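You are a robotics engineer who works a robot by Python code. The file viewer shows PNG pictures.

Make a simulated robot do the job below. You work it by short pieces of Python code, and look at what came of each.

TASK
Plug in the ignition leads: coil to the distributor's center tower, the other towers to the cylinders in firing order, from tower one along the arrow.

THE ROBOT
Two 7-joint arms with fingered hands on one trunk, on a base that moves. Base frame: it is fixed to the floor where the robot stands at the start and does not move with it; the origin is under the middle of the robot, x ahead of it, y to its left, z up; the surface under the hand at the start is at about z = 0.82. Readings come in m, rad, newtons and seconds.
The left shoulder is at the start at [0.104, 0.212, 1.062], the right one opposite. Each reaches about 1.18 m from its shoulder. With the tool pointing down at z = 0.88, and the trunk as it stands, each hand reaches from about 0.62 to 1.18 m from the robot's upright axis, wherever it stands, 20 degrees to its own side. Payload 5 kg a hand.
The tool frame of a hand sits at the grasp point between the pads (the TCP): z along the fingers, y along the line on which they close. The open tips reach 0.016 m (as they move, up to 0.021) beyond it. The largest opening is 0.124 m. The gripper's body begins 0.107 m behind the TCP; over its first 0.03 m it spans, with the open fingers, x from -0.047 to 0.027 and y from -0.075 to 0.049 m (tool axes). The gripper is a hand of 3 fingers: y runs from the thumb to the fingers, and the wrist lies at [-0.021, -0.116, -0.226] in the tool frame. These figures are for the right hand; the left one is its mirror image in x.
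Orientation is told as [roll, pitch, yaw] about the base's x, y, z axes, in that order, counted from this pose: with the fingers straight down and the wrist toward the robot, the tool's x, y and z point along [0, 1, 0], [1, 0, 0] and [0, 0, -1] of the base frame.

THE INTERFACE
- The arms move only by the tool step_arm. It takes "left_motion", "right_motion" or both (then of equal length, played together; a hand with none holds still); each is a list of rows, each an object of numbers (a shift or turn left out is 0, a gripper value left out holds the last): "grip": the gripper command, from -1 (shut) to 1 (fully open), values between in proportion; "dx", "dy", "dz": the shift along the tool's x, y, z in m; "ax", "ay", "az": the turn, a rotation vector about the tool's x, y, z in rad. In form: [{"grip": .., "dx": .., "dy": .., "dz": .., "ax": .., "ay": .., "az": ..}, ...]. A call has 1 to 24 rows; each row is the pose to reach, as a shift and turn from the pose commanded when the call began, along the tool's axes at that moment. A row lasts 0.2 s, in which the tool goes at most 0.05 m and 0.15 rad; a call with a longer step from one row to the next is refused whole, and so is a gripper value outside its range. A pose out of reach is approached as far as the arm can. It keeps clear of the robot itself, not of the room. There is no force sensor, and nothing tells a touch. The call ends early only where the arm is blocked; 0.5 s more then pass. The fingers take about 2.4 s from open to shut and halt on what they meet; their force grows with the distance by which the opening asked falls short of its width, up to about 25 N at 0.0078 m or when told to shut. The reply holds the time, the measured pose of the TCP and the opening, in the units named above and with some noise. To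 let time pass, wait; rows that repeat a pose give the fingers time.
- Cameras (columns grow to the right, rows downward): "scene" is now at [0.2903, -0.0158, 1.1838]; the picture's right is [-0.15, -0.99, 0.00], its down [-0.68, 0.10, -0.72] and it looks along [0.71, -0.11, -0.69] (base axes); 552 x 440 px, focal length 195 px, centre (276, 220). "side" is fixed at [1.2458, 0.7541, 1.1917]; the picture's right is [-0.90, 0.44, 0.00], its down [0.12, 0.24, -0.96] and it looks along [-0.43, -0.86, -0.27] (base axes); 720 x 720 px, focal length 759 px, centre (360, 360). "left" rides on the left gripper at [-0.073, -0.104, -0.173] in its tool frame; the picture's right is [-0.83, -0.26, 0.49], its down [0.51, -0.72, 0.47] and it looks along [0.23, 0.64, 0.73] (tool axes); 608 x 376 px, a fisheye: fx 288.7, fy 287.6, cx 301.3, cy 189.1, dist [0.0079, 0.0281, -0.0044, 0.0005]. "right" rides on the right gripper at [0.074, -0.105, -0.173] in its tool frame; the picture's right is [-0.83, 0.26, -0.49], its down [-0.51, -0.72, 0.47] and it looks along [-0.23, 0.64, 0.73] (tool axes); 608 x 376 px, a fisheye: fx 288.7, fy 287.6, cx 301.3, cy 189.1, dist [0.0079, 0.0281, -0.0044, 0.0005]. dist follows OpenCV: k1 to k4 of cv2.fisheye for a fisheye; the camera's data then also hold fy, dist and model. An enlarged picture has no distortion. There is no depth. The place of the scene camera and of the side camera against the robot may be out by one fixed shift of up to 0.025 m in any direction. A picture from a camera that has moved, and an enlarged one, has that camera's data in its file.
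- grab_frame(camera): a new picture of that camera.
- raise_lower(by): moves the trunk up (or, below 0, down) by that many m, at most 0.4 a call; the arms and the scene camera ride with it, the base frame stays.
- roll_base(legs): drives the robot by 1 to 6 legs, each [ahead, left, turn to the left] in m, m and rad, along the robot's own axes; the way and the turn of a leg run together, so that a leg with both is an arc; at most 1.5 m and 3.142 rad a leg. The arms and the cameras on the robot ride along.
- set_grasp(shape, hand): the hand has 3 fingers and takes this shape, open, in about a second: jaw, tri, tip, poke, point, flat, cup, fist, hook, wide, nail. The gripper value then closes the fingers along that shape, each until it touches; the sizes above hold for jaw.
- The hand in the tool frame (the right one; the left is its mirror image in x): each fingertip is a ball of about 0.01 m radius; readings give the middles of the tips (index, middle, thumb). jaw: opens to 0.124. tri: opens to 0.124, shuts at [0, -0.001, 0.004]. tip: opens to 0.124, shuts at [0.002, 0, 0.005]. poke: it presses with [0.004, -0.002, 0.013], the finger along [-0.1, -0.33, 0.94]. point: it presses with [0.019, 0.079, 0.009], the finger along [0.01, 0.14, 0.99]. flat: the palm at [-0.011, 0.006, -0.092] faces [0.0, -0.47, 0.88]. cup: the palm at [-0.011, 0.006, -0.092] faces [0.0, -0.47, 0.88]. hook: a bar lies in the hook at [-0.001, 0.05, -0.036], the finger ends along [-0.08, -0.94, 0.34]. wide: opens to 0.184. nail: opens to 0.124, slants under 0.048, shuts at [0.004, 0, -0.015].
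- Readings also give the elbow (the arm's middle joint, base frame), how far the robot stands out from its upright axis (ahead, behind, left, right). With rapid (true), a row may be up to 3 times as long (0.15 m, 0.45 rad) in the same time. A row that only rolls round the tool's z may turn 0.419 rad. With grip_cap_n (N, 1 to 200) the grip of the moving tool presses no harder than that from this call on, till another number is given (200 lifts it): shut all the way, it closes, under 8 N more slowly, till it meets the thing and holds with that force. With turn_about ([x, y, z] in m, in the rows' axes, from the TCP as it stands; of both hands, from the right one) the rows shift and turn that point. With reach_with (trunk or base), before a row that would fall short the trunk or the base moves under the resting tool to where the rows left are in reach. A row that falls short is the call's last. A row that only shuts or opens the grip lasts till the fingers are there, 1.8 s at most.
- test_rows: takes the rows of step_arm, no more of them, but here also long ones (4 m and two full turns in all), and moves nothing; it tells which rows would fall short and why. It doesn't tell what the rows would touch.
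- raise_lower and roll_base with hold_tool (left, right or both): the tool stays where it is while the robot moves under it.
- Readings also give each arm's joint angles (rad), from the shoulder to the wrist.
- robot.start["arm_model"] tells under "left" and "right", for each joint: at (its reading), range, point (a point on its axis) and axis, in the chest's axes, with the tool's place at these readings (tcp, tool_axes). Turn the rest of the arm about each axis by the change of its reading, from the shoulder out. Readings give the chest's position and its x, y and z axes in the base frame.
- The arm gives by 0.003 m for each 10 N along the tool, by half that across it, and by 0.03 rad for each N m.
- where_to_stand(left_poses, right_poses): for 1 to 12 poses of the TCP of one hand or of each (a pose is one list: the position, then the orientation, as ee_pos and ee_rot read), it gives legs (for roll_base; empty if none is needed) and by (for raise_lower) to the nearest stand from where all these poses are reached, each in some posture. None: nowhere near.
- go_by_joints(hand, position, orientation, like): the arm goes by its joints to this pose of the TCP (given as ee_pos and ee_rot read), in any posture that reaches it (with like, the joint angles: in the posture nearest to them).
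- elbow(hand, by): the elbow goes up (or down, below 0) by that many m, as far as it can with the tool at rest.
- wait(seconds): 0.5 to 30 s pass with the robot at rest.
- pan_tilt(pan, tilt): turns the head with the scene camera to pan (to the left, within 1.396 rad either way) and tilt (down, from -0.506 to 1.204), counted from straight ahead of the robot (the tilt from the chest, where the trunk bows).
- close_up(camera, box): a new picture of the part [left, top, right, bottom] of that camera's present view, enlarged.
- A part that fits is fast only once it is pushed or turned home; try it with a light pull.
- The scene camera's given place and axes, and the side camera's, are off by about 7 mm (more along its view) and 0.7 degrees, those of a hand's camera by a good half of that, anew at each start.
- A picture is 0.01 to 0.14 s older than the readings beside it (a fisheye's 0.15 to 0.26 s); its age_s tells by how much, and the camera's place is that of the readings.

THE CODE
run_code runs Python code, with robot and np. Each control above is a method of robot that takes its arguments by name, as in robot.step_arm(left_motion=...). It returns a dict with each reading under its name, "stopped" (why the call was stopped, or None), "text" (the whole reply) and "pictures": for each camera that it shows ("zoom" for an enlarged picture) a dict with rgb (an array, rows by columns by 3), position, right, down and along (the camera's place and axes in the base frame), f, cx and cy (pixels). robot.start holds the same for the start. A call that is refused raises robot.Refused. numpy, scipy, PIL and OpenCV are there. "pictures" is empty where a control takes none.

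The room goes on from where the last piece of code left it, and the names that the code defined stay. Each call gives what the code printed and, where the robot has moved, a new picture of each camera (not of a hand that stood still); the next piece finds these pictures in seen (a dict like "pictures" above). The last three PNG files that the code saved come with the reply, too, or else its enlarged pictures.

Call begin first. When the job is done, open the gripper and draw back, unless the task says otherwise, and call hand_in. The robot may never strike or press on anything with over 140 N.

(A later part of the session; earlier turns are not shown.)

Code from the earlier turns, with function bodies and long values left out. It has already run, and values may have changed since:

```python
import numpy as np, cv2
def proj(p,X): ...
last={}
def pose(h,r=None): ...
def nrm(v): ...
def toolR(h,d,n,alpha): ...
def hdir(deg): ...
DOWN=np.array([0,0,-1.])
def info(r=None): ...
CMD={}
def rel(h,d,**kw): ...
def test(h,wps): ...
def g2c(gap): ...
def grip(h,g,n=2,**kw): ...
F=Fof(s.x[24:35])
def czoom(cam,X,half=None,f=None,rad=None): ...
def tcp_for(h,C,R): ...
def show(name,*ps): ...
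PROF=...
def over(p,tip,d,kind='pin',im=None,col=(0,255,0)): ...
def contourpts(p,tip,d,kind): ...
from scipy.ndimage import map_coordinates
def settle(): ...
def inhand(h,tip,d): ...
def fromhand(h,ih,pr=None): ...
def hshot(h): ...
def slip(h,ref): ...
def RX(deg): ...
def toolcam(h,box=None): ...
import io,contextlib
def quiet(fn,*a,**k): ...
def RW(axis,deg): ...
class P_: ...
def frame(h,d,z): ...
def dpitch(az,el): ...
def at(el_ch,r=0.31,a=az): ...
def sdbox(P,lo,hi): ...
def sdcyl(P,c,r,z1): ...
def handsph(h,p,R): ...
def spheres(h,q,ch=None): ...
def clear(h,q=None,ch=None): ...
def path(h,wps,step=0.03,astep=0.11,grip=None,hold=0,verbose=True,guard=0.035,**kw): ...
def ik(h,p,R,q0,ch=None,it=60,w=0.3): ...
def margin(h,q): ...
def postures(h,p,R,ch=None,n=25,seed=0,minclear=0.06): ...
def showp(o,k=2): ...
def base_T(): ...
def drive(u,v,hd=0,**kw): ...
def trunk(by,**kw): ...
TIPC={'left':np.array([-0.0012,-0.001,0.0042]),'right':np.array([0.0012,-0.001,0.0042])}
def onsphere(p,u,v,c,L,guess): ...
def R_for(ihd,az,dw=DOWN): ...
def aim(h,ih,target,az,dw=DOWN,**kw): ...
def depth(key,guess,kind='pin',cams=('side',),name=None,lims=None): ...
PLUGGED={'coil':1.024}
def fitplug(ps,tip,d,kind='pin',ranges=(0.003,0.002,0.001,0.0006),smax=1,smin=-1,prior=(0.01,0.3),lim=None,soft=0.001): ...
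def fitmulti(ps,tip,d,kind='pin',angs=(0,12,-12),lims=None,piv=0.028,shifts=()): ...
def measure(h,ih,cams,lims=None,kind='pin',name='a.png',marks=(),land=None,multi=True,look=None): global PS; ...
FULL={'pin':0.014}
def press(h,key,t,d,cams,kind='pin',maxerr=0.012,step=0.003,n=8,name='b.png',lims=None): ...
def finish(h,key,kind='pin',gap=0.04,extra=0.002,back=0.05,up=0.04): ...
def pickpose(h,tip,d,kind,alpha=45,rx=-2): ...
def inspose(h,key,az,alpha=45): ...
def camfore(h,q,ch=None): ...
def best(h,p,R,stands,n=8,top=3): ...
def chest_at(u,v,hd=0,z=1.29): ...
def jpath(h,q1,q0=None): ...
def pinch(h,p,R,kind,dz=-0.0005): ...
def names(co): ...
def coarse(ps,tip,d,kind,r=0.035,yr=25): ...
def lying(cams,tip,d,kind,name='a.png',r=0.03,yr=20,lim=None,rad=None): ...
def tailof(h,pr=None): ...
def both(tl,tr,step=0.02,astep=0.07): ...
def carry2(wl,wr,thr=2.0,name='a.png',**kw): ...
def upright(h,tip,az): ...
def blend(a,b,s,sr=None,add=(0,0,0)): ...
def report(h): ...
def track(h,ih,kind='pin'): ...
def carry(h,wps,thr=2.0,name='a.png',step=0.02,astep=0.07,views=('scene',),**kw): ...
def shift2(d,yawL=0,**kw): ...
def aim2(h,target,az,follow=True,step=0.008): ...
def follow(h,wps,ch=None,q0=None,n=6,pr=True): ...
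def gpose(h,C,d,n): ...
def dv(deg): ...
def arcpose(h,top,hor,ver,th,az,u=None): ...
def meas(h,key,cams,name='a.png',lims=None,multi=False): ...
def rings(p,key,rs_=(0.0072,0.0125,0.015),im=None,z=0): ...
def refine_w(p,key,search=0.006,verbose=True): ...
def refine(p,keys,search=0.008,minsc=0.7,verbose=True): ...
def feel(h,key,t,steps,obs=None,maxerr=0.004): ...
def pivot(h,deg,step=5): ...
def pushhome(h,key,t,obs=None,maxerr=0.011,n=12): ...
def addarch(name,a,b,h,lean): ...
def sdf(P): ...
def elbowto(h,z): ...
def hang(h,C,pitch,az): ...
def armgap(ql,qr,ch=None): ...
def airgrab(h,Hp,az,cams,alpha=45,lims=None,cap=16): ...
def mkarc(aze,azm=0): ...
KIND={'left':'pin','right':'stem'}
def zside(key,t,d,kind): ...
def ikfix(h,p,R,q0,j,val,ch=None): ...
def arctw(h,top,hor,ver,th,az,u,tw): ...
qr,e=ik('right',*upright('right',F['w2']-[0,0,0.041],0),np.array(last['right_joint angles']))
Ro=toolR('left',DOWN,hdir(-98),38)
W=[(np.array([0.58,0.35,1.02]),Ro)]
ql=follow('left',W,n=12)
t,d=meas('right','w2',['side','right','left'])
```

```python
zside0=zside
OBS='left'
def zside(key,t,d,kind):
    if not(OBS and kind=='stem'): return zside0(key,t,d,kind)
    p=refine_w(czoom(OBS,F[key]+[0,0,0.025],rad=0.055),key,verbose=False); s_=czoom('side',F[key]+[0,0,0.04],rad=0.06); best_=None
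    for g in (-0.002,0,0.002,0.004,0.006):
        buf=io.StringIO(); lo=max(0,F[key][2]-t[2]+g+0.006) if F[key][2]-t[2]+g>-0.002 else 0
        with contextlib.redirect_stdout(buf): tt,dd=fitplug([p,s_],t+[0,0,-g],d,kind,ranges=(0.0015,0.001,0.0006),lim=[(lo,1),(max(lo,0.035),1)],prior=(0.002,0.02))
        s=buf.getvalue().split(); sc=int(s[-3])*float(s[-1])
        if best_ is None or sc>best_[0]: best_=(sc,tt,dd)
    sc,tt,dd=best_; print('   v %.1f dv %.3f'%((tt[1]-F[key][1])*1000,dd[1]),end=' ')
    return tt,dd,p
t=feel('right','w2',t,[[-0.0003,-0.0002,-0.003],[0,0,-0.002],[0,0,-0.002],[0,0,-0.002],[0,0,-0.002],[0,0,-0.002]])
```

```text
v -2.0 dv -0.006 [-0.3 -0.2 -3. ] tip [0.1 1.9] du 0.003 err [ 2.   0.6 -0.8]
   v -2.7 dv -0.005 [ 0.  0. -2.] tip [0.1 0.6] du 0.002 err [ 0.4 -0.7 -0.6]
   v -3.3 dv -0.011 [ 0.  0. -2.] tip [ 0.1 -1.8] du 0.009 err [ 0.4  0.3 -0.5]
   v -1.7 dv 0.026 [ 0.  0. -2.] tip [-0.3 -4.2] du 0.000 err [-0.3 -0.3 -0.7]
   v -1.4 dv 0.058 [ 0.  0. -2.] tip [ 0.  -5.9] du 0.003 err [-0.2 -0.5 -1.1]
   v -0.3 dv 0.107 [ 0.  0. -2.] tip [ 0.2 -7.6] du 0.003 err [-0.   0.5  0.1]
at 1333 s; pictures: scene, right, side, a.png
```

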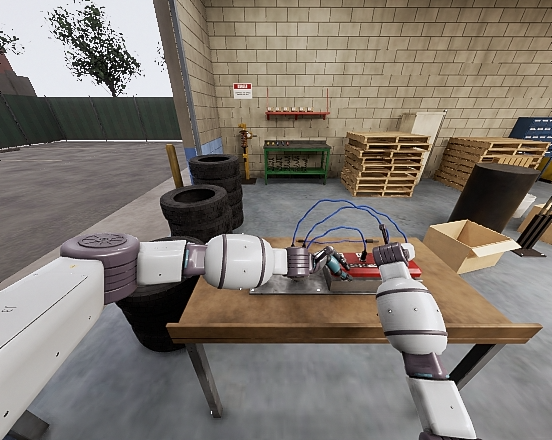

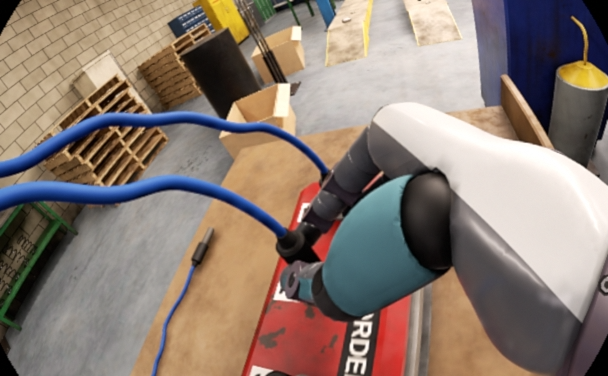

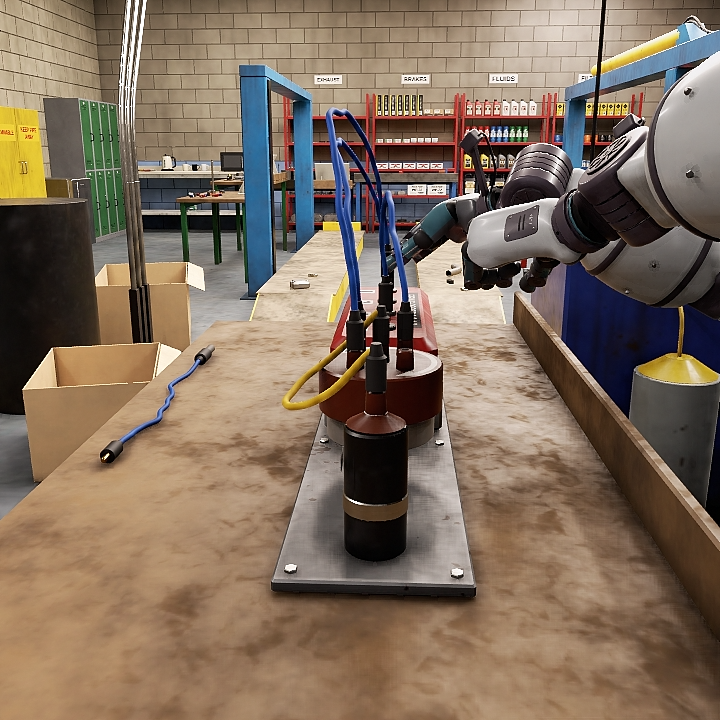

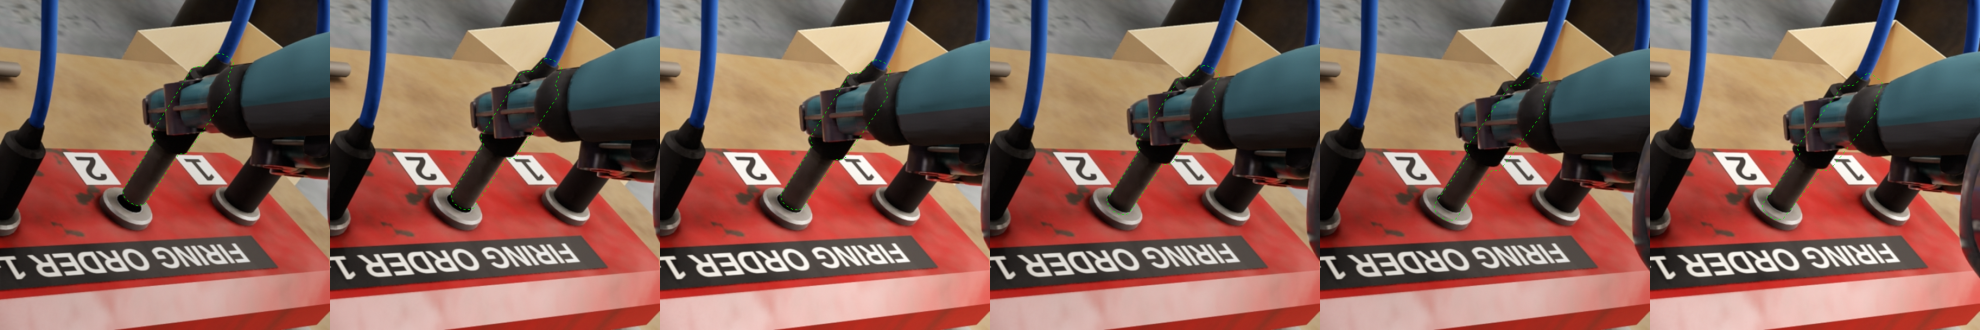

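```python
t,d=measure('right',inhand('right',t,nrm([0,0.06,-1])),['side','right','left'],lims=[(0.035,1),(0.066,1),(0.012,1)],kind='stem',multi=False,marks=[F['w2']])
print((t-F['w2'])*1000,d); print('pinch offset',((t-d*0.061-F['w2'])*1000).round(1), (pose('right')[0]+pose('right')[1]@TIPC['right']-F['w2'])*1000)
```

```text
collar left w2 shift mm [-0.7 -2.1] score 0.27
multi fit tip [0.7345 0.1293 0.9501] d [ 0.006 -0.003 -1.   ] off [-2.6  4. ] n 302 inl 0.65
[ 0.2191 -0.0452 -6.5895] [ 0.0063 -0.0029 -1.    ]
pinch offset [-0.2  0.1 54.4] [-1.7693  3.595  54.267 ]
at 1333 s; pictures: a.png
```

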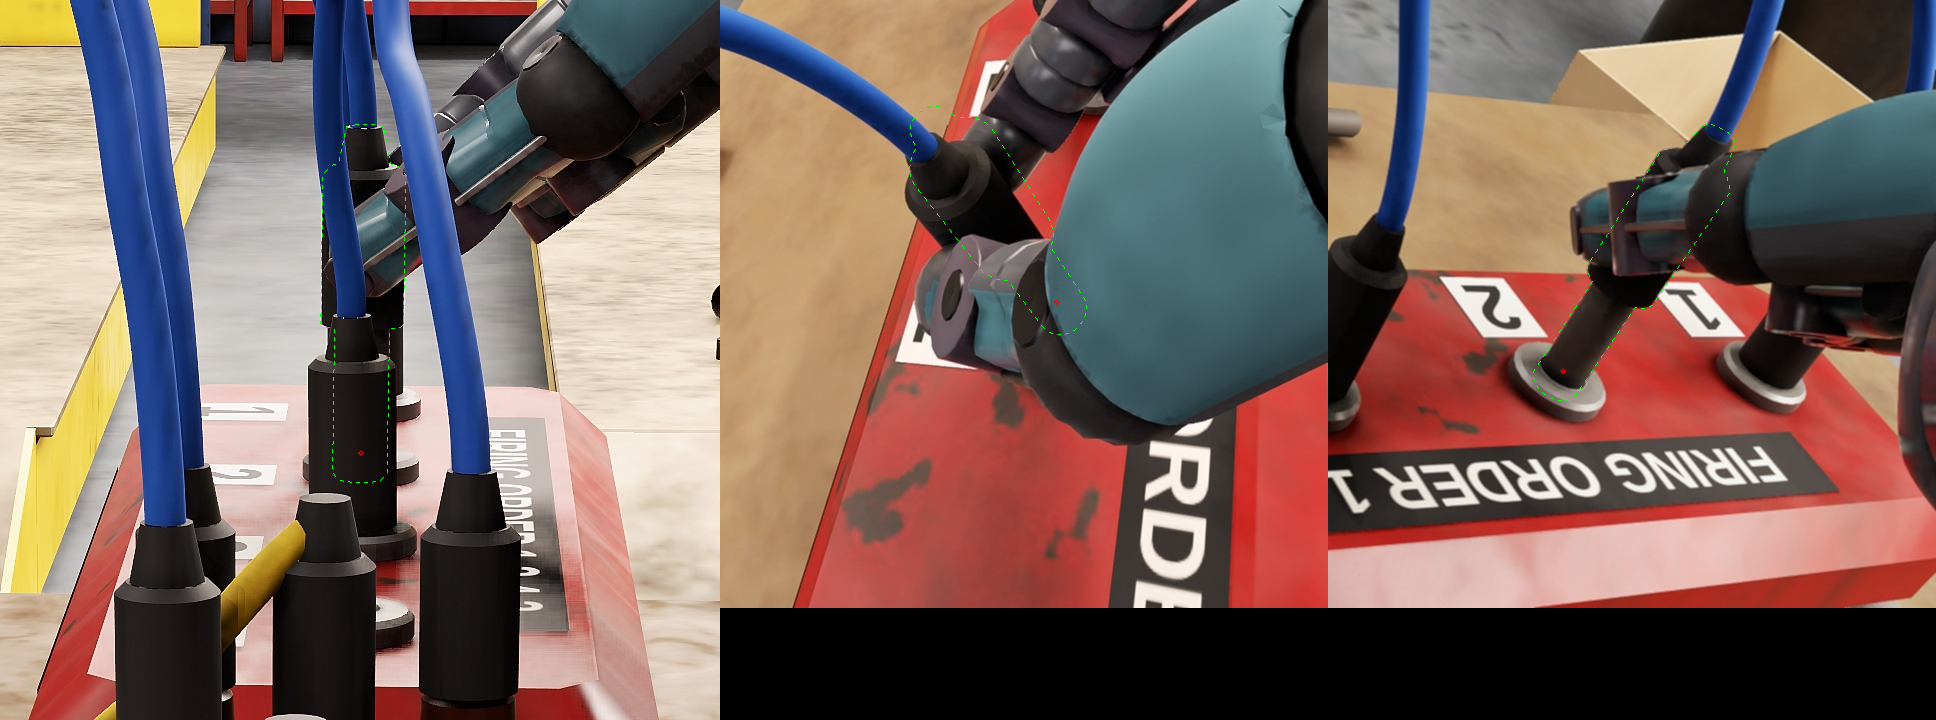

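```python
def depth1(key,guess,kind,ps,rngs,lo=-0.004,hi=0.009):
    best_=None
    ims=[cv2.GaussianBlur(np.sqrt(p['rgb'].astype(np.float32)+4),(0,0),1.3) for p in ps]
    for g in guess+np.arange(lo,hi,0.0003):
        t=F[key]-[0,0,g]; sc=0
        for p,im,rg in zip(ps,ims,rngs):
            pts=[(proj(p,t-DOWN*s+n*r)-0.5,gd) for s,r,n,gd in contourpts(p,t,DOWN,kind) if any(a<=s<=b for a,b in rg) and s>g+0.001]
            if not pts: continue
            uv=np.array([a for a,b in pts]); gd=np.array([b for a,b in pts])
            ax=nrm(np.r_[proj(p,t)-proj(p,t+[0,0,0.05]),0])[:2]; w=np.abs(gd@ax)+0.03
            f=lambda xy: np.stack([map_coordinates(im[...,c],[xy[:,1],xy[:,0]],order=1,mode='nearest') for c in range(3)],1)
            sc+=(np.minimum(np.linalg.norm(f(uv+2*gd)-f(uv-2*gd),axis=1),4)*w).sum()/w.sum()
        if best_ is None or sc>best_[0]: best_=(sc,g)
    return best_[1]
def zside(key,t,d,kind):
    if not(OBS and kind=='stem'): return zside0(key,t,d,kind)
    p=refine_w(czoom(OBS,F[key]+[0,0,0.025],rad=0.055),key,verbose=False)
    g=depth1(key,F[key][2]-t[2],kind,[p],[[(0.036,0.048),(0.074,0.091)]])
    return F[key]-[0,0,g],DOWN,p
t=pushhome('right','w2',t,obs='side',n=7)
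```

```text
tip [  0.  -10.5] du 0.000 err [ 0.5  0.2 -0.7] [[3, 18, 5], [0, -17, 4]]
tip [  0.  -13.2] du 0.000 err [ 0.7 -0.8  0.1] [[3, 18, 5], [0, -17, 4]]
tip [  0.  -15.6] du 0.000 err [ 0.6 -0.6 -1.3] [[3, 18, 5], [1, -17, 4]]
tip [  0.  -17.1] du 0.000 err [ 0.5 -1.   0. ] [[1, 17, 4], [1, -16, 3]]
tip [  0.  -20.4] du 0.000 err [ 0.  -0.8  1.5] [[1, 17, 4], [1, -16, 3]]
tip [  0.  -22.8] du 0.000 err [0.3 0.1 0.7] [[1, 17, 4], [1, -16, 3]]
tip [  0.  -23.7] du 0.000 err [-1.5 -1.9  3.3] [[1, 17, 4], [1, -16, 3]]
at 1341 s; pictures: scene, right, side, a.png, b.png
```

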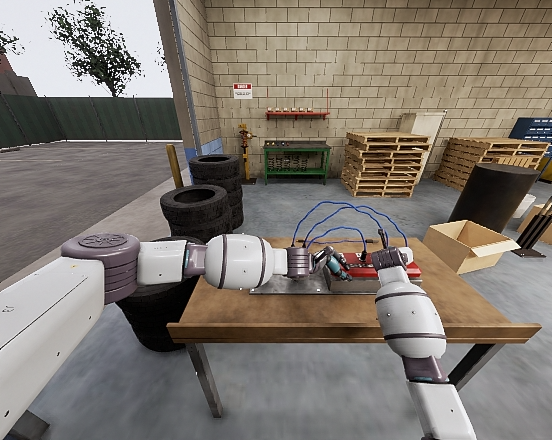

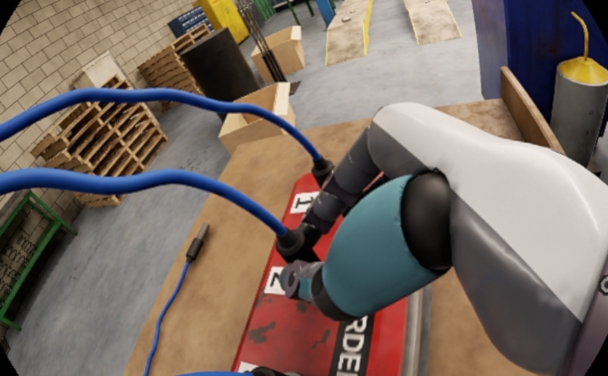

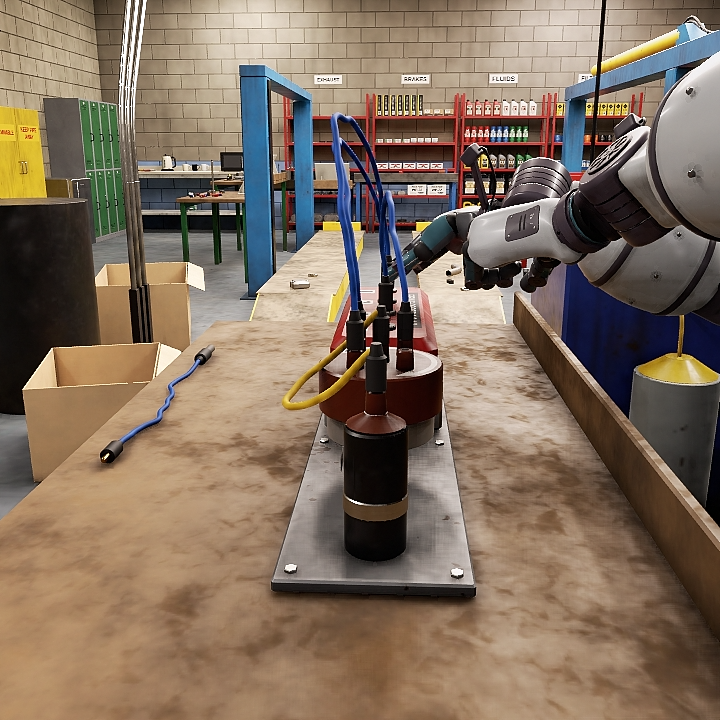

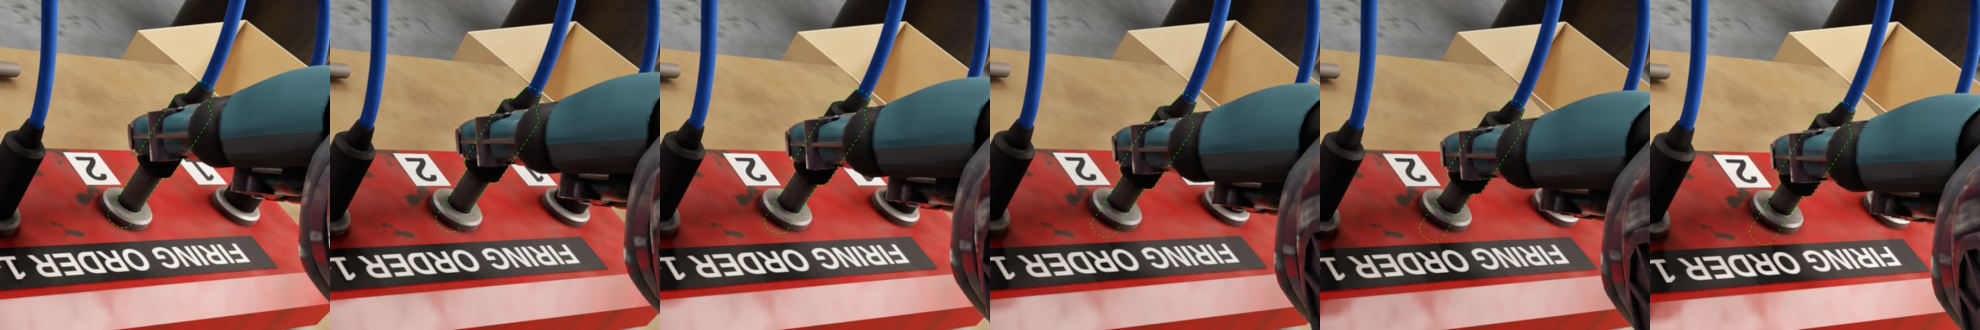

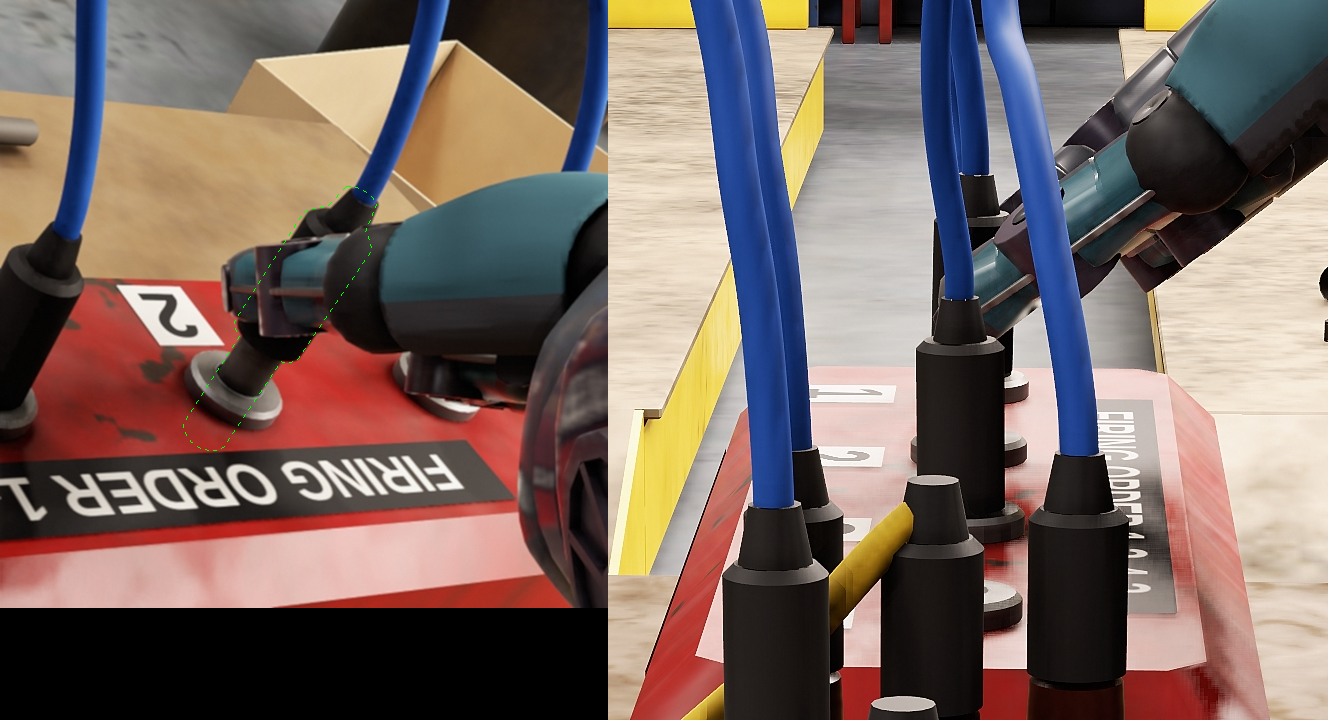

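```python
t=pushhome('right','w2',t,obs='side',n=11); info()
```

```text
tip [  0.  -24.3] du 0.000 err [-0.4  0.1  5.3] [[1, 17, 4], [1, -16, 3]]
tip [  0.  -24.3] du 0.000 err [-1.  -0.7  7.2] [[1, 17, 4], [1, -16, 3]]
tip [  0.  -25.8] du 0.000 err [-1.2 -0.   8.8] [[6, 17, 5], [2, -17, 3]]
tip [  0.  -29.7] du 0.000 err [-1.  -0.4  7.5] [[6, 17, 5], [2, -17, 3]]
tip [  0.  -32.7] du 0.000 err [-0.1 -0.3  7.3] [[6, 17, 5], [2, -17, 3]]
tip [  0.  -35.4] du 0.000 err [-0.2 -0.4  6.9] [[6, 17, 5], [2, -17, 3]]
tip [  0.  -38.7] du 0.000 err [0.3 0.5 7.6] [[6, 17, 5], [3, -16, 3]]
tip [  0.  -41.1] du 0.000 err [-0.1 -0.3  6.2] [[6, 17, 5], [3, -16, 3]]
left p [0.5815 0.3483 1.0209] z [-0.112 -0.78  -0.615] x [ 0.084  0.61  -0.788] gap 0.0296 tip elbow [0.342 0.947 1.263] 
   q [1.525, 0.361, -1.768, 1.606, -2.604, 0.398, -1.065] tips [[-0.0011, 0.0235, 0.0054], [0.0132, -0.0037, -0.057], [-0.0009, -0.0252, 0.0029]]
right p [0.7283 0.1311 0.9736] z [ 0.812 -0.001 -0.584] x [ 0.584 -0.029  0.811] gap 0.0143 tip elbow [0.115 0.271 0.956] 
   q [0.571, 0.234, 0.051, 1.55, -0.475, -1.127, 1.913] tips [[0.0058, 0.0166, 0.005], [-0.0116, -0.003, -0.0718], [0.0026, -0.0165, 0.0034]]
base [-0.1185  0.5971] 0.015 chest [-0.1251  0.597   1.372 ] trunk [-0.551, 0.012] stopped None t 1350.9
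at 1351 s; pictures: scene, right, side, a.png, b.png
```

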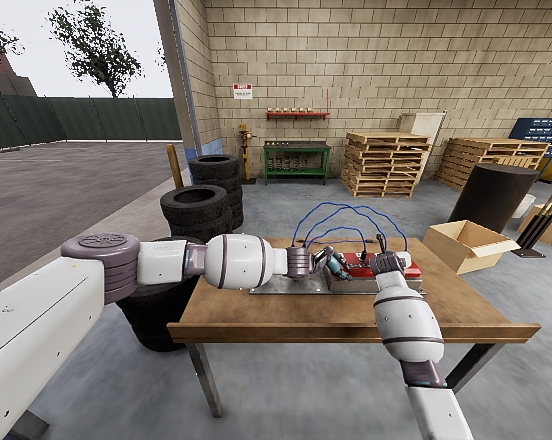

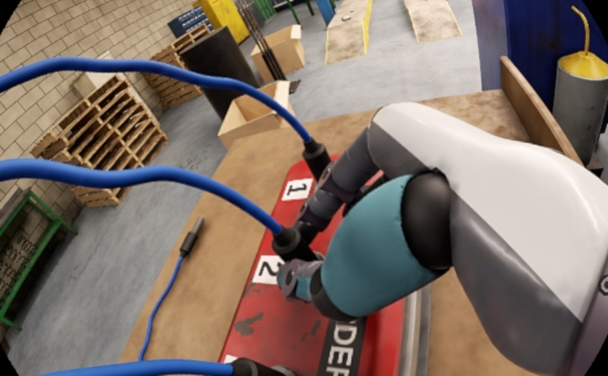

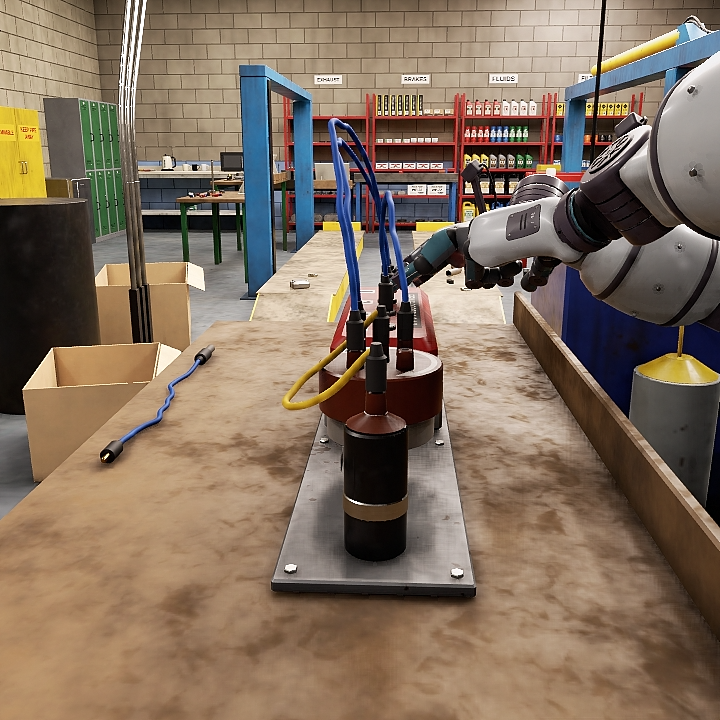

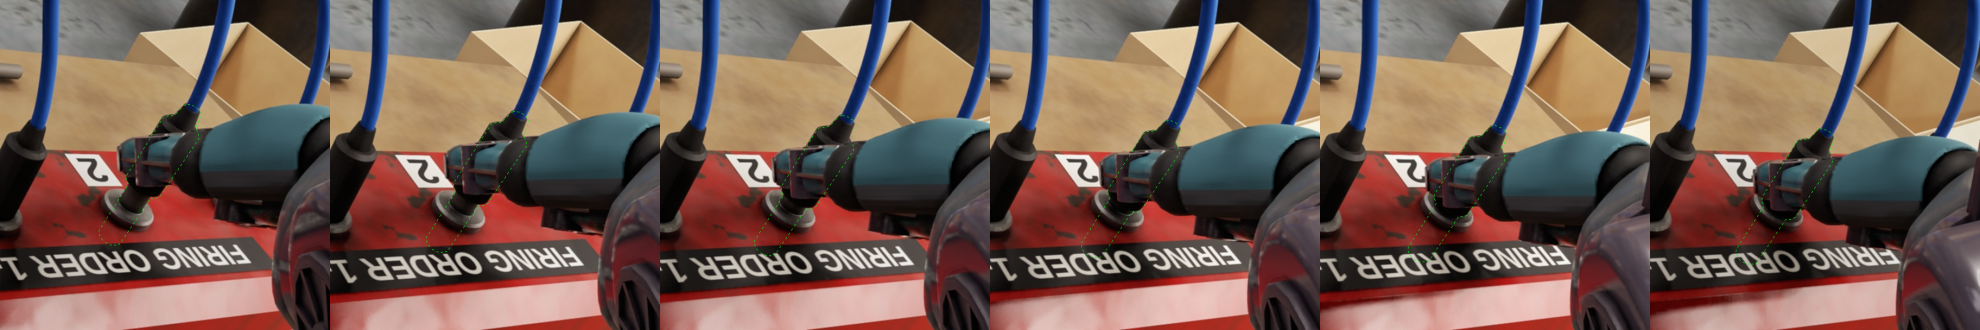

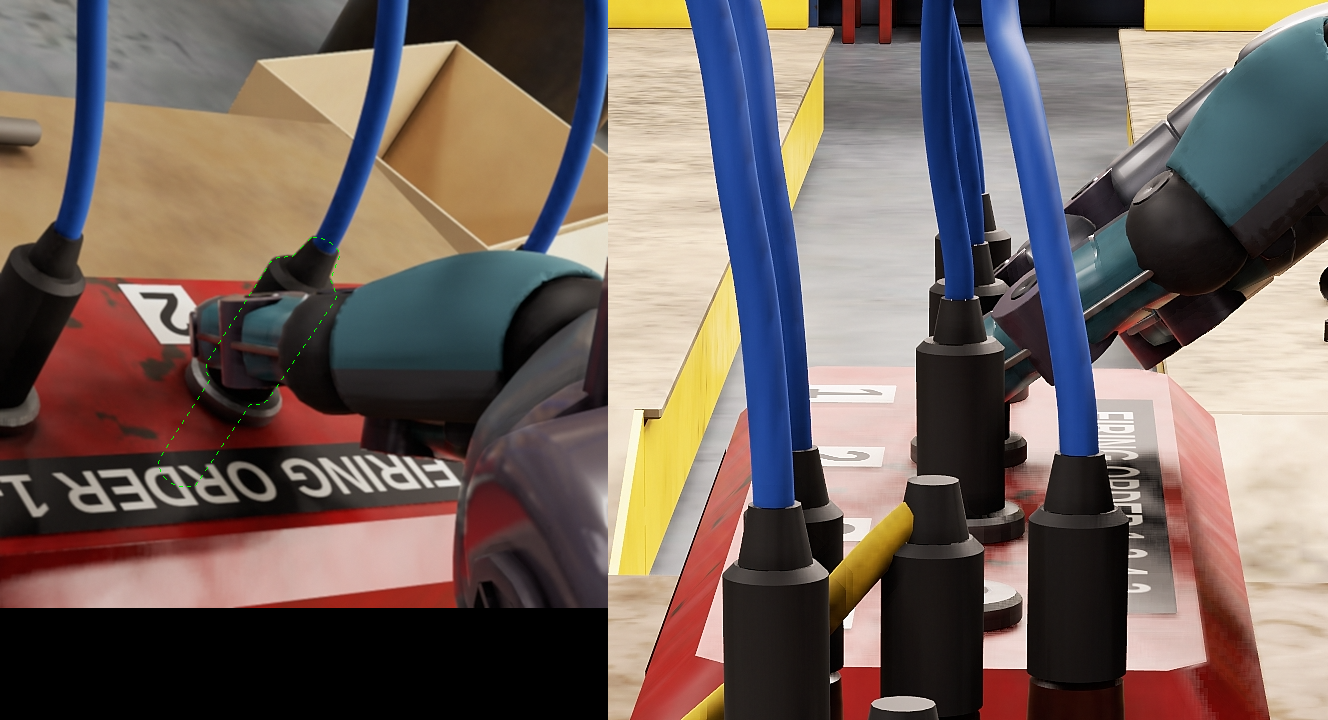

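```python
def finish2(h,key,gap=0.04,extra=0.003,back=0.06,up=0.035):
    kind=KIND[h]; t=F[key]-[0,0,FULL[kind]-0.002]; out=[]; ims=[]
    rel(h,[0,0,-extra],verbose=False); settle(); e=(pose(h)[0]-CMD[h][0])[2]
    tt,dd,p=zside(key,t,DOWN,kind); out.append((round((F[key]-tt)[2]*1000,1),round(e*1000,1))); ims.append(over(p,tt,dd,kind))
    rel(h,[0,0,max(e,0)+0.003],step=0.004,verbose=False); settle(); e=(pose(h)[0]-CMD[h][0])[2]
    tt,dd,p=zside(key,t,DOWN,kind); out.append((round((F[key]-tt)[2]*1000,1),round(e*1000,1))); ims.append(over(p,tt,dd,kind))
    rel(h,[0,0,-0.002],verbose=False)
    grip(h,g2c(gap),grip_cap_n=12)
    z=CMD[h][1][:,2]; zz=nrm([z[0],z[1],0])
    rel(h,-zz*back+[0,0,up],step=0.012,verbose=False); rel(h,-zz*0.02+[0,0,0.07]); settle()
    tt,dd,p=zside(key,t,DOWN,kind); out.append(round((F[key]-tt)[2]*1000,1)); ims.append(over(p,tt,dd,kind))
    print('pressed, pulled (depth, arm give), free:',out); show('a.png',*ims)
    PLUGGED[key]=F[key][2]+PROF[kind][-1][0]-FULL[kind]+0.002
finish2('right','w2',gap=0.038)
addarch('arch3','t4','w2',0.21,0.04)
```

```text
gap 0.0391 tips [[0.0009, 0.0291, 0.0047], [-0.0126, -0.0043, -0.0576], [0.0005, -0.0298, 0.0033]] None
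right at [0.6493 0.1295 1.0773] err mm [ 0.9 -1.9 -1.9] gap 0.039 q [0.52, 0.28, 0.09, 1.89, -0.38, -1.39, 1.77] {'arm': (0.16, 'fore', 'lip'), 'hand': (0.125, 'hand', 'arch1')}
pressed, pulled (depth, arm give), free: [(np.float64(41.0), np.float64(8.8)), (np.float64(41.0), np.float64(0.6)), np.float64(40.7)]
at 1360 s; pictures: scene, right, side, a.png
```

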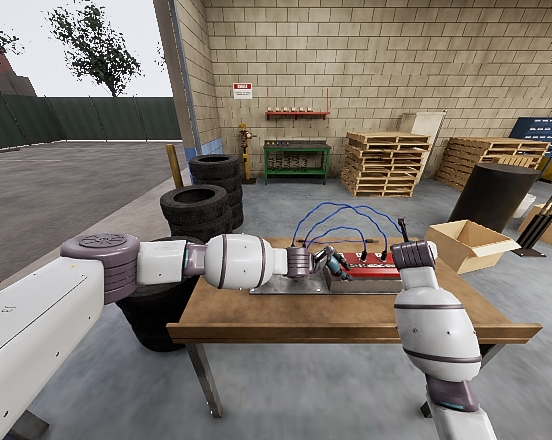

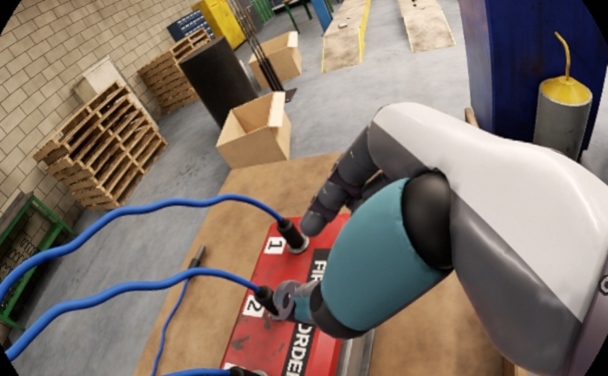

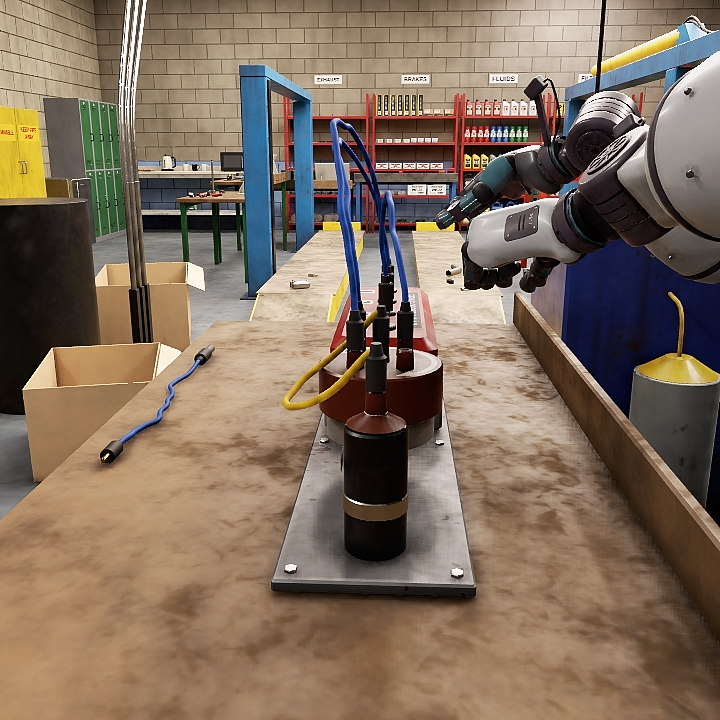

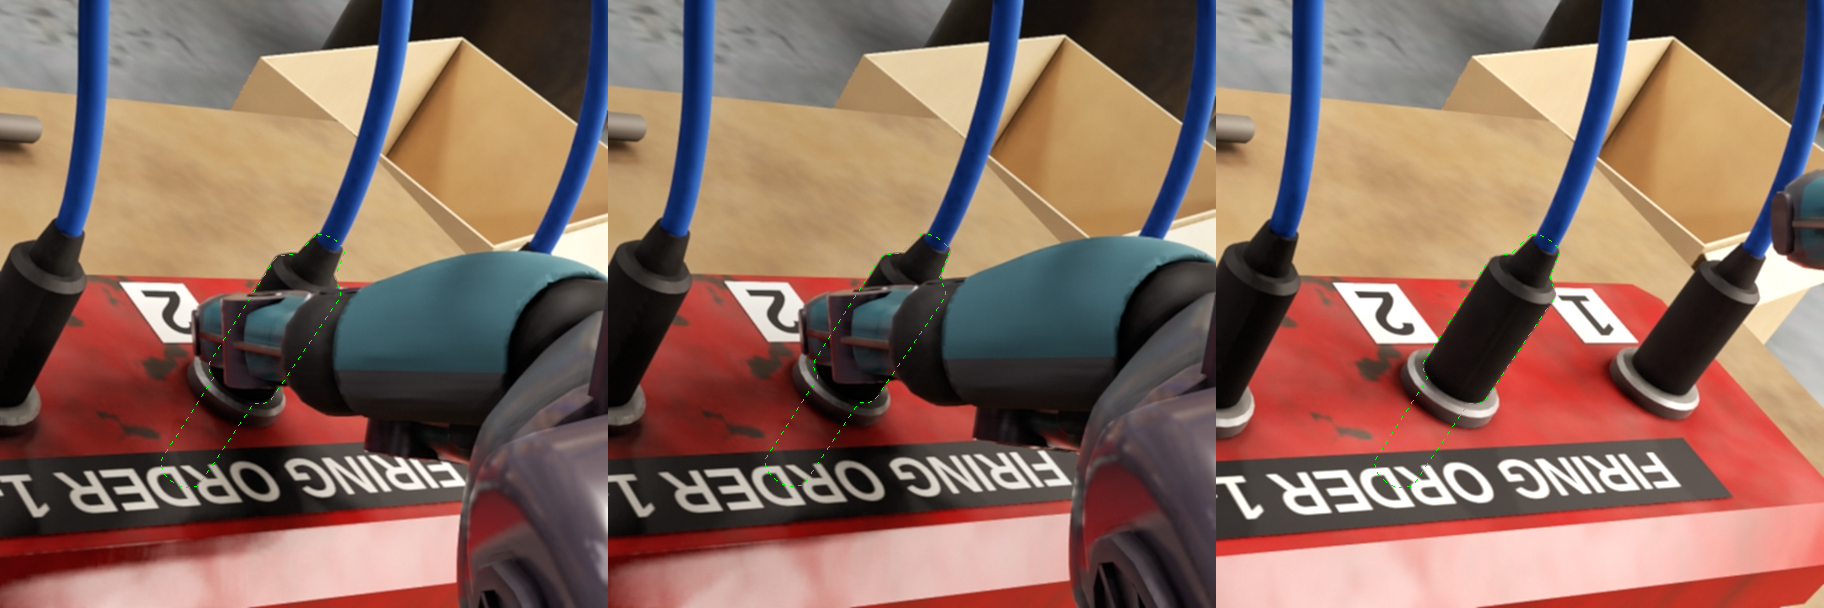

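```python
tD=np.array([1.056,-0.033,0.8315]); dD=hdir(-90)
C=tD-dD*0.017; R=toolR('right',dD,DOWN,-25)@RX(2); p=tcp_for('right',C,R)
stands=[(u,v,0,z) for u in (0.0,0.1) for v in (0.15,0.0,-0.15) for z in (1.372,1.29)]
best('right',p,R,stands,n=5,top=5)
for tip,a in [((1.0,-0.28),-90),((1.03,-0.28),-80)]:
    p_,R_=pickpose('right',[*tip,0.8315],hdir(a),'stem',45); print(tip,a)
    best('right',p_,R_,stands,n=5,top=4)
```

```text
stand [0.1  0.   0.   1.29] m 0.81 [ 1.67  0.41 -1.58  1.05  1.25 -0.6   0.89] elb [ 0.59 -0.37  1.15] {'arm': (0.125, 'fore', 'cover'), 'hand': (0.039, 'hand', 'table')} camf 0.109
   stand [0.1  0.15 0.   1.29] m 0.78 [ 1.77  0.58 -1.78  1.05  1.67 -0.48  0.56] elb [ 0.57 -0.3   1.19] {'arm': (0.116, 'fore', 'cover'), 'hand': (0.039, 'hand', 'table')} camf 0.109
   stand [0.1  0.   0.   1.29] m 0.58 [ 1.86  0.37 -1.98  1.05 -1.64  0.41 -2.18] elb [ 0.61 -0.36  1.22] {'arm': (0.134, 'fore', 'cover'), 'hand': (0.039, 'hand', 'table')} camf 0.109
   stand [ 0.1  -0.15  0.    1.29] m 0.56 [ 1.57  0.15 -1.33  0.9   0.97 -0.73  0.96] elb [ 0.6 -0.4  1.1] {'arm': (0.126, 'fore', 'cover'), 'hand': (0.039, 'hand', 'table')} camf 0.109
   stand [0.1  0.15 0.   1.29] m 0.43 [ 1.73  0.59 -1.7   1.05 -1.54  0.51 -2.57] elb [ 0.56 -0.3   1.18] {'arm': (0.114, 'fore', 'cover'), 'hand': (0.039, 'hand', 'table')} camf 0.109
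(1.0, -0.28) -90
   stand [0.1  0.   0.   1.37] m 0.41 [ 1.54  0.21 -2.16  0.93  0.66 -1.14  1.04] elb [ 0.58 -0.28  1.26] {'arm': (0.053, 'fore', 'cover'), 'hand': (0.031, 'hand', 'table')} camf 0.109
   stand [ 0.1  -0.15  0.    1.37] m 0.37 [ 1.44 -0.03 -2.01  0.69  0.63 -1.22  0.94] elb [ 0.57 -0.31  1.21] {'arm': (0.052, 'fore', 'cover'), 'hand': (0.031, 'hand', 'table')} camf 0.109
   stand [0.1  0.15 0.   1.37] m 0.29 [ 1.59  0.39 -2.27  0.99  0.65 -0.98  1.07] elb [ 0.56 -0.22  1.28] {'arm': (0.051, 'fore', 'cover'), 'hand': (0.031, 'hand', 'table')} camf 0.109
   stand [0.1  0.   0.   1.29] m 0.52 [ 1.48  0.42 -1.35  1.28  0.15 -1.49  0.65] elb [ 0.56 -0.38  1.08] {'arm': (0.046, 'fore', 'cover'), 'hand': (0.031, 'hand', 'table')} camf 0.109
(1.03, -0.28) -80
   stand [ 0.1  -0.15  0.    1.37] m 0.41 [ 1.49  0.01 -2.12  0.77  0.64 -1.07  0.93] elb [ 0.58 -0.34  1.23] {'arm': (0.068, 'fore', 'cover'), 'hand': (0.031, 'hand', 'table')} camf 0.109
   stand [0.1  0.   0.   1.29] m 0.69 [ 1.55  0.48 -1.48  1.31  0.22 -1.31  0.63] elb [ 0.56 -0.4   1.1 ] {'arm': (0.064, 'fore', 'cover'), 'hand': (0.031, 'hand', 'table')} camf 0.109
   stand [ 0.1  -0.15  0.    1.29] m 0.58 [ 1.48  0.21 -1.34  1.16  0.08 -1.43  0.57] elb [ 0.58 -0.43  1.06] {'arm': (0.065, 'fore', 'cover'), 'hand': (0.031, 'hand', 'table')} camf 0.109
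   stand [0.1  0.15 0.   1.29] m 0.88 [ 1.62  0.69 -1.6   1.34  0.3  -1.13  0.64] elb [ 0.53 -0.34  1.15] {'arm': (0.061, 'fore', 'cover'), 'hand': (0.031, 'hand', 'table')} camf 0.109
at 1360 s; pictures: none, as the robot has not moved
```

```python
Rl=toolR('left',DOWN,hdir(-70),45)
WL=[(np.array([0.56,0.45,1.15]),CMD['left'][1]),(np.array([0.48,0.80,1.48]),Rl)]
follow('left',WL); path('left',WL)
WR=[(np.array([0.60,0.10,1.20]),CMD['right'][1]),(np.array([0.62,0.25,1.40]),R)]
follow('right',WR); print(test('right',WR)[:120]); path('right',WR); elbowto('right',1.42); info()
```

```text
[0.56 0.45 1.15] [ 1.8   0.59 -1.85  1.87 -2.38  0.39 -1.11] e 0.0000 elb [0.31 1.05 1.38] [0.321, 0.099]
   [0.48 0.8  1.48] [ 2.54  1.22 -1.86  2.15 -1.61  0.98 -1.48] e 0.0000 elb [0.03 1.25 1.5 ] [0.643, 0.54]
left at [0.4824 0.7987 1.4819] err mm [ 2.4 -1.3  1.9] gap 0.0296 q [2.49, 1.22, -1.81, 2.14, -1.62, 1.0, -1.48] {'arm': (0.641, 'fore', 'lip'), 'hand': (0.539, 'hand', 'p_coil')}
   [0.6 0.1 1.2] [ 0.6   0.36  0.16  2.06 -0.27 -1.62  1.62] e 0.0000 elb [0.12 0.21 0.98] [0.232, 0.212]
   [0.62 0.25 1.4 ] [ 1.27  0.59 -0.07  1.58  0.99 -1.94  0.48] e 0.0000 elb [0.28 0.12 1.22] [0.288, 0.232]
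every row is in reach
right fingertips at the last pose, as now bent (base frame): [[0.69, -0.1, 1.394], [0.643, -0.118,
right at [0.6201 0.2478 1.3985] err mm [ 0.1 -2.2 -1.5] gap 0.039 q [1.32, 0.76, -0.28, 1.57, 1.18, -1.78, 0.56] {'arm': (0.332, 'upper', 'lip'), 'hand': (0.23, 'hand', 'arch3')}
right elbow [ 0.14 -0.03  1.42] [1.93, 1.12, -1.34, 1.57, 1.7, -1.24, 0.63] {'arm': (0.448, 'fore', 'arch3'), 'hand': (0.232, 'hand', 'arch3')}
left p [0.4807 0.8002 1.4822] z [ 0.245 -0.664 -0.707] x [-0.244  0.663 -0.708] gap 0.0296 tip elbow [0.037 1.247 1.497] 
   q [2.519, 1.218, -1.834, 2.145, -1.618, 0.991, -1.478] tips [[-0.0011, 0.0235, 0.0054], [0.0132, -0.0037, -0.057], [-0.0009, -0.0252, 0.0029]]
right p [0.6207 0.2491 1.3986] z [-0.035  0.422 -0.906] x [0.002 0.907 0.422] gap 0.039 tip elbow [ 0.139 -0.025  1.422] 
   q [1.934, 1.119, -1.344, 1.571, 1.696, -1.239, 0.634] tips [[0.0009, 0.0291, 0.0047], [-0.0126, -0.0043, -0.0576], [0.0005, -0.0298, 0.0033]]
base [-0.1185  0.5971] 0.015 chest [-0.1226  0.5963  1.373 ] trunk [-0.551, 0.012] stopped None t 1376.5
at 1376 s; pictures: scene, right, left, side
```

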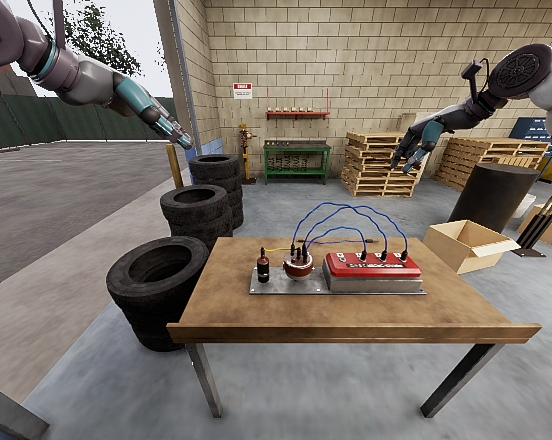

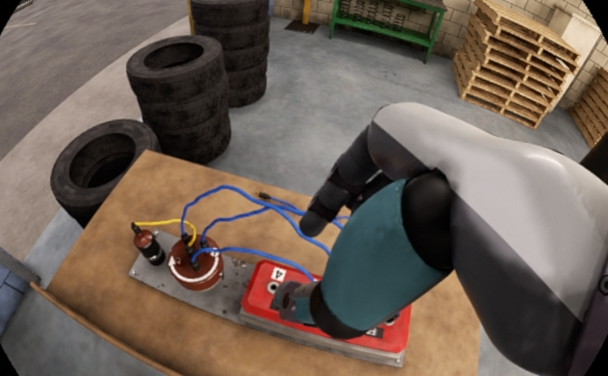

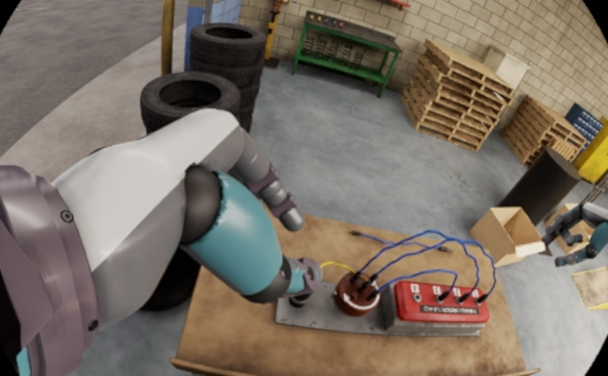

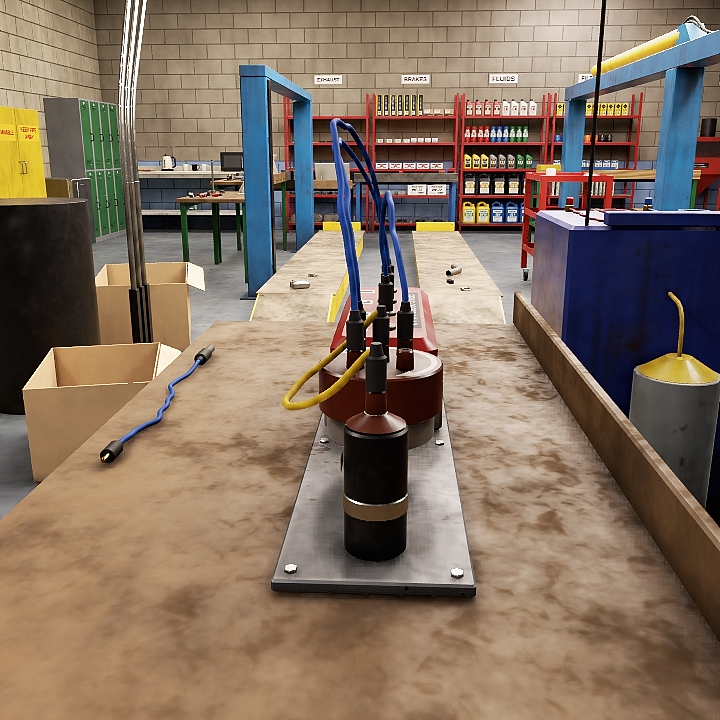

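```python
drive(-0.12,0.06); drive(0.09,0.06); trunk(-0.07); info()
W=[(np.array([0.98,-0.15,1.12]),R),(p+[0,-0.03,0.12],R),(p+[0,-0.012,0.03],R),(p,R),(np.array([1.04,-0.15,p[2]]),R),(np.array([1.01,-0.27,p[2]]),R)]
follow('right',W); print(clear('left'))
```

```text
base (array([-0.1177,  0.0531]), 0.017000000000000015) None
base (array([0.0859, 0.0617]), 0.02400000000000002) None
chest [0.128  0.0642 1.3002] None
left p [0.6857 0.2723 1.4111] z [ 0.249 -0.66  -0.709] x [-0.248  0.664 -0.705] gap 0.0296 tip elbow [0.334 0.717 1.31 ] 
   q [1.904, 1.189, -0.808, 2.229, -1.717, 1.36, -1.478] tips [[-0.0011, 0.0235, 0.0054], [0.0132, -0.0037, -0.057], [-0.0009, -0.0252, 0.0029]]
right p [ 0.8313 -0.2778  1.3295] z [-0.037  0.421 -0.906] x [-0.007  0.907  0.421] gap 0.039 tip elbow [ 0.418 -0.54   1.24 ] 
   q [1.641, 1.026, -0.586, 1.686, 1.452, -1.557, 0.684] tips [[0.0009, 0.0291, 0.0047], [-0.0126, -0.0043, -0.0576], [0.0005, -0.0298, 0.0033]]
base [0.0859 0.0617] 0.024 chest [0.128  0.0642 1.3002] trunk [-0.481, 0.082] stopped None t 1385.4
   [ 0.98 -0.15  1.12] [ 1.5   0.74 -0.76  1.47  1.17 -1.26  0.67] e 0.0000 elb [ 0.5  -0.44  1.15] [0.19, 0.299]
   [ 1.06 -0.05  0.95] [ 1.44  0.48 -0.86  1.15  1.02 -1.02  0.6 ] e 0.0000 elb [ 0.54 -0.34  1.1 ] [0.125, 0.158]
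   [ 1.06 -0.03  0.86] [ 1.36  0.43 -0.89  1.06  1.   -0.89  0.56] e 0.0000 elb [ 0.54 -0.31  1.06] [0.091, 0.068]
   [ 1.06 -0.02  0.83] [ 1.35  0.4  -0.9   1.01  0.98 -0.85  0.55] e 0.0000 elb [ 0.54 -0.3   1.05] [0.082, 0.039]
   [ 1.04 -0.15  0.83] [ 1.3   0.56 -0.83  1.05  1.14 -0.86  0.37] e 0.0000 elb [ 0.5  -0.37  1.06] [0.078, 0.037]
   [ 1.01 -0.27  0.83] [ 1.24  0.7  -0.76  1.06  1.3  -0.88  0.19] e 0.0000 elb [ 0.46 -0.43  1.06] [0.102, 0.037]
{'arm': (0.343, 'upper', 'lip'), 'hand': (0.205, 'hand', 'arch3')}
at 1385 s; pictures: scene, right, left, side
```

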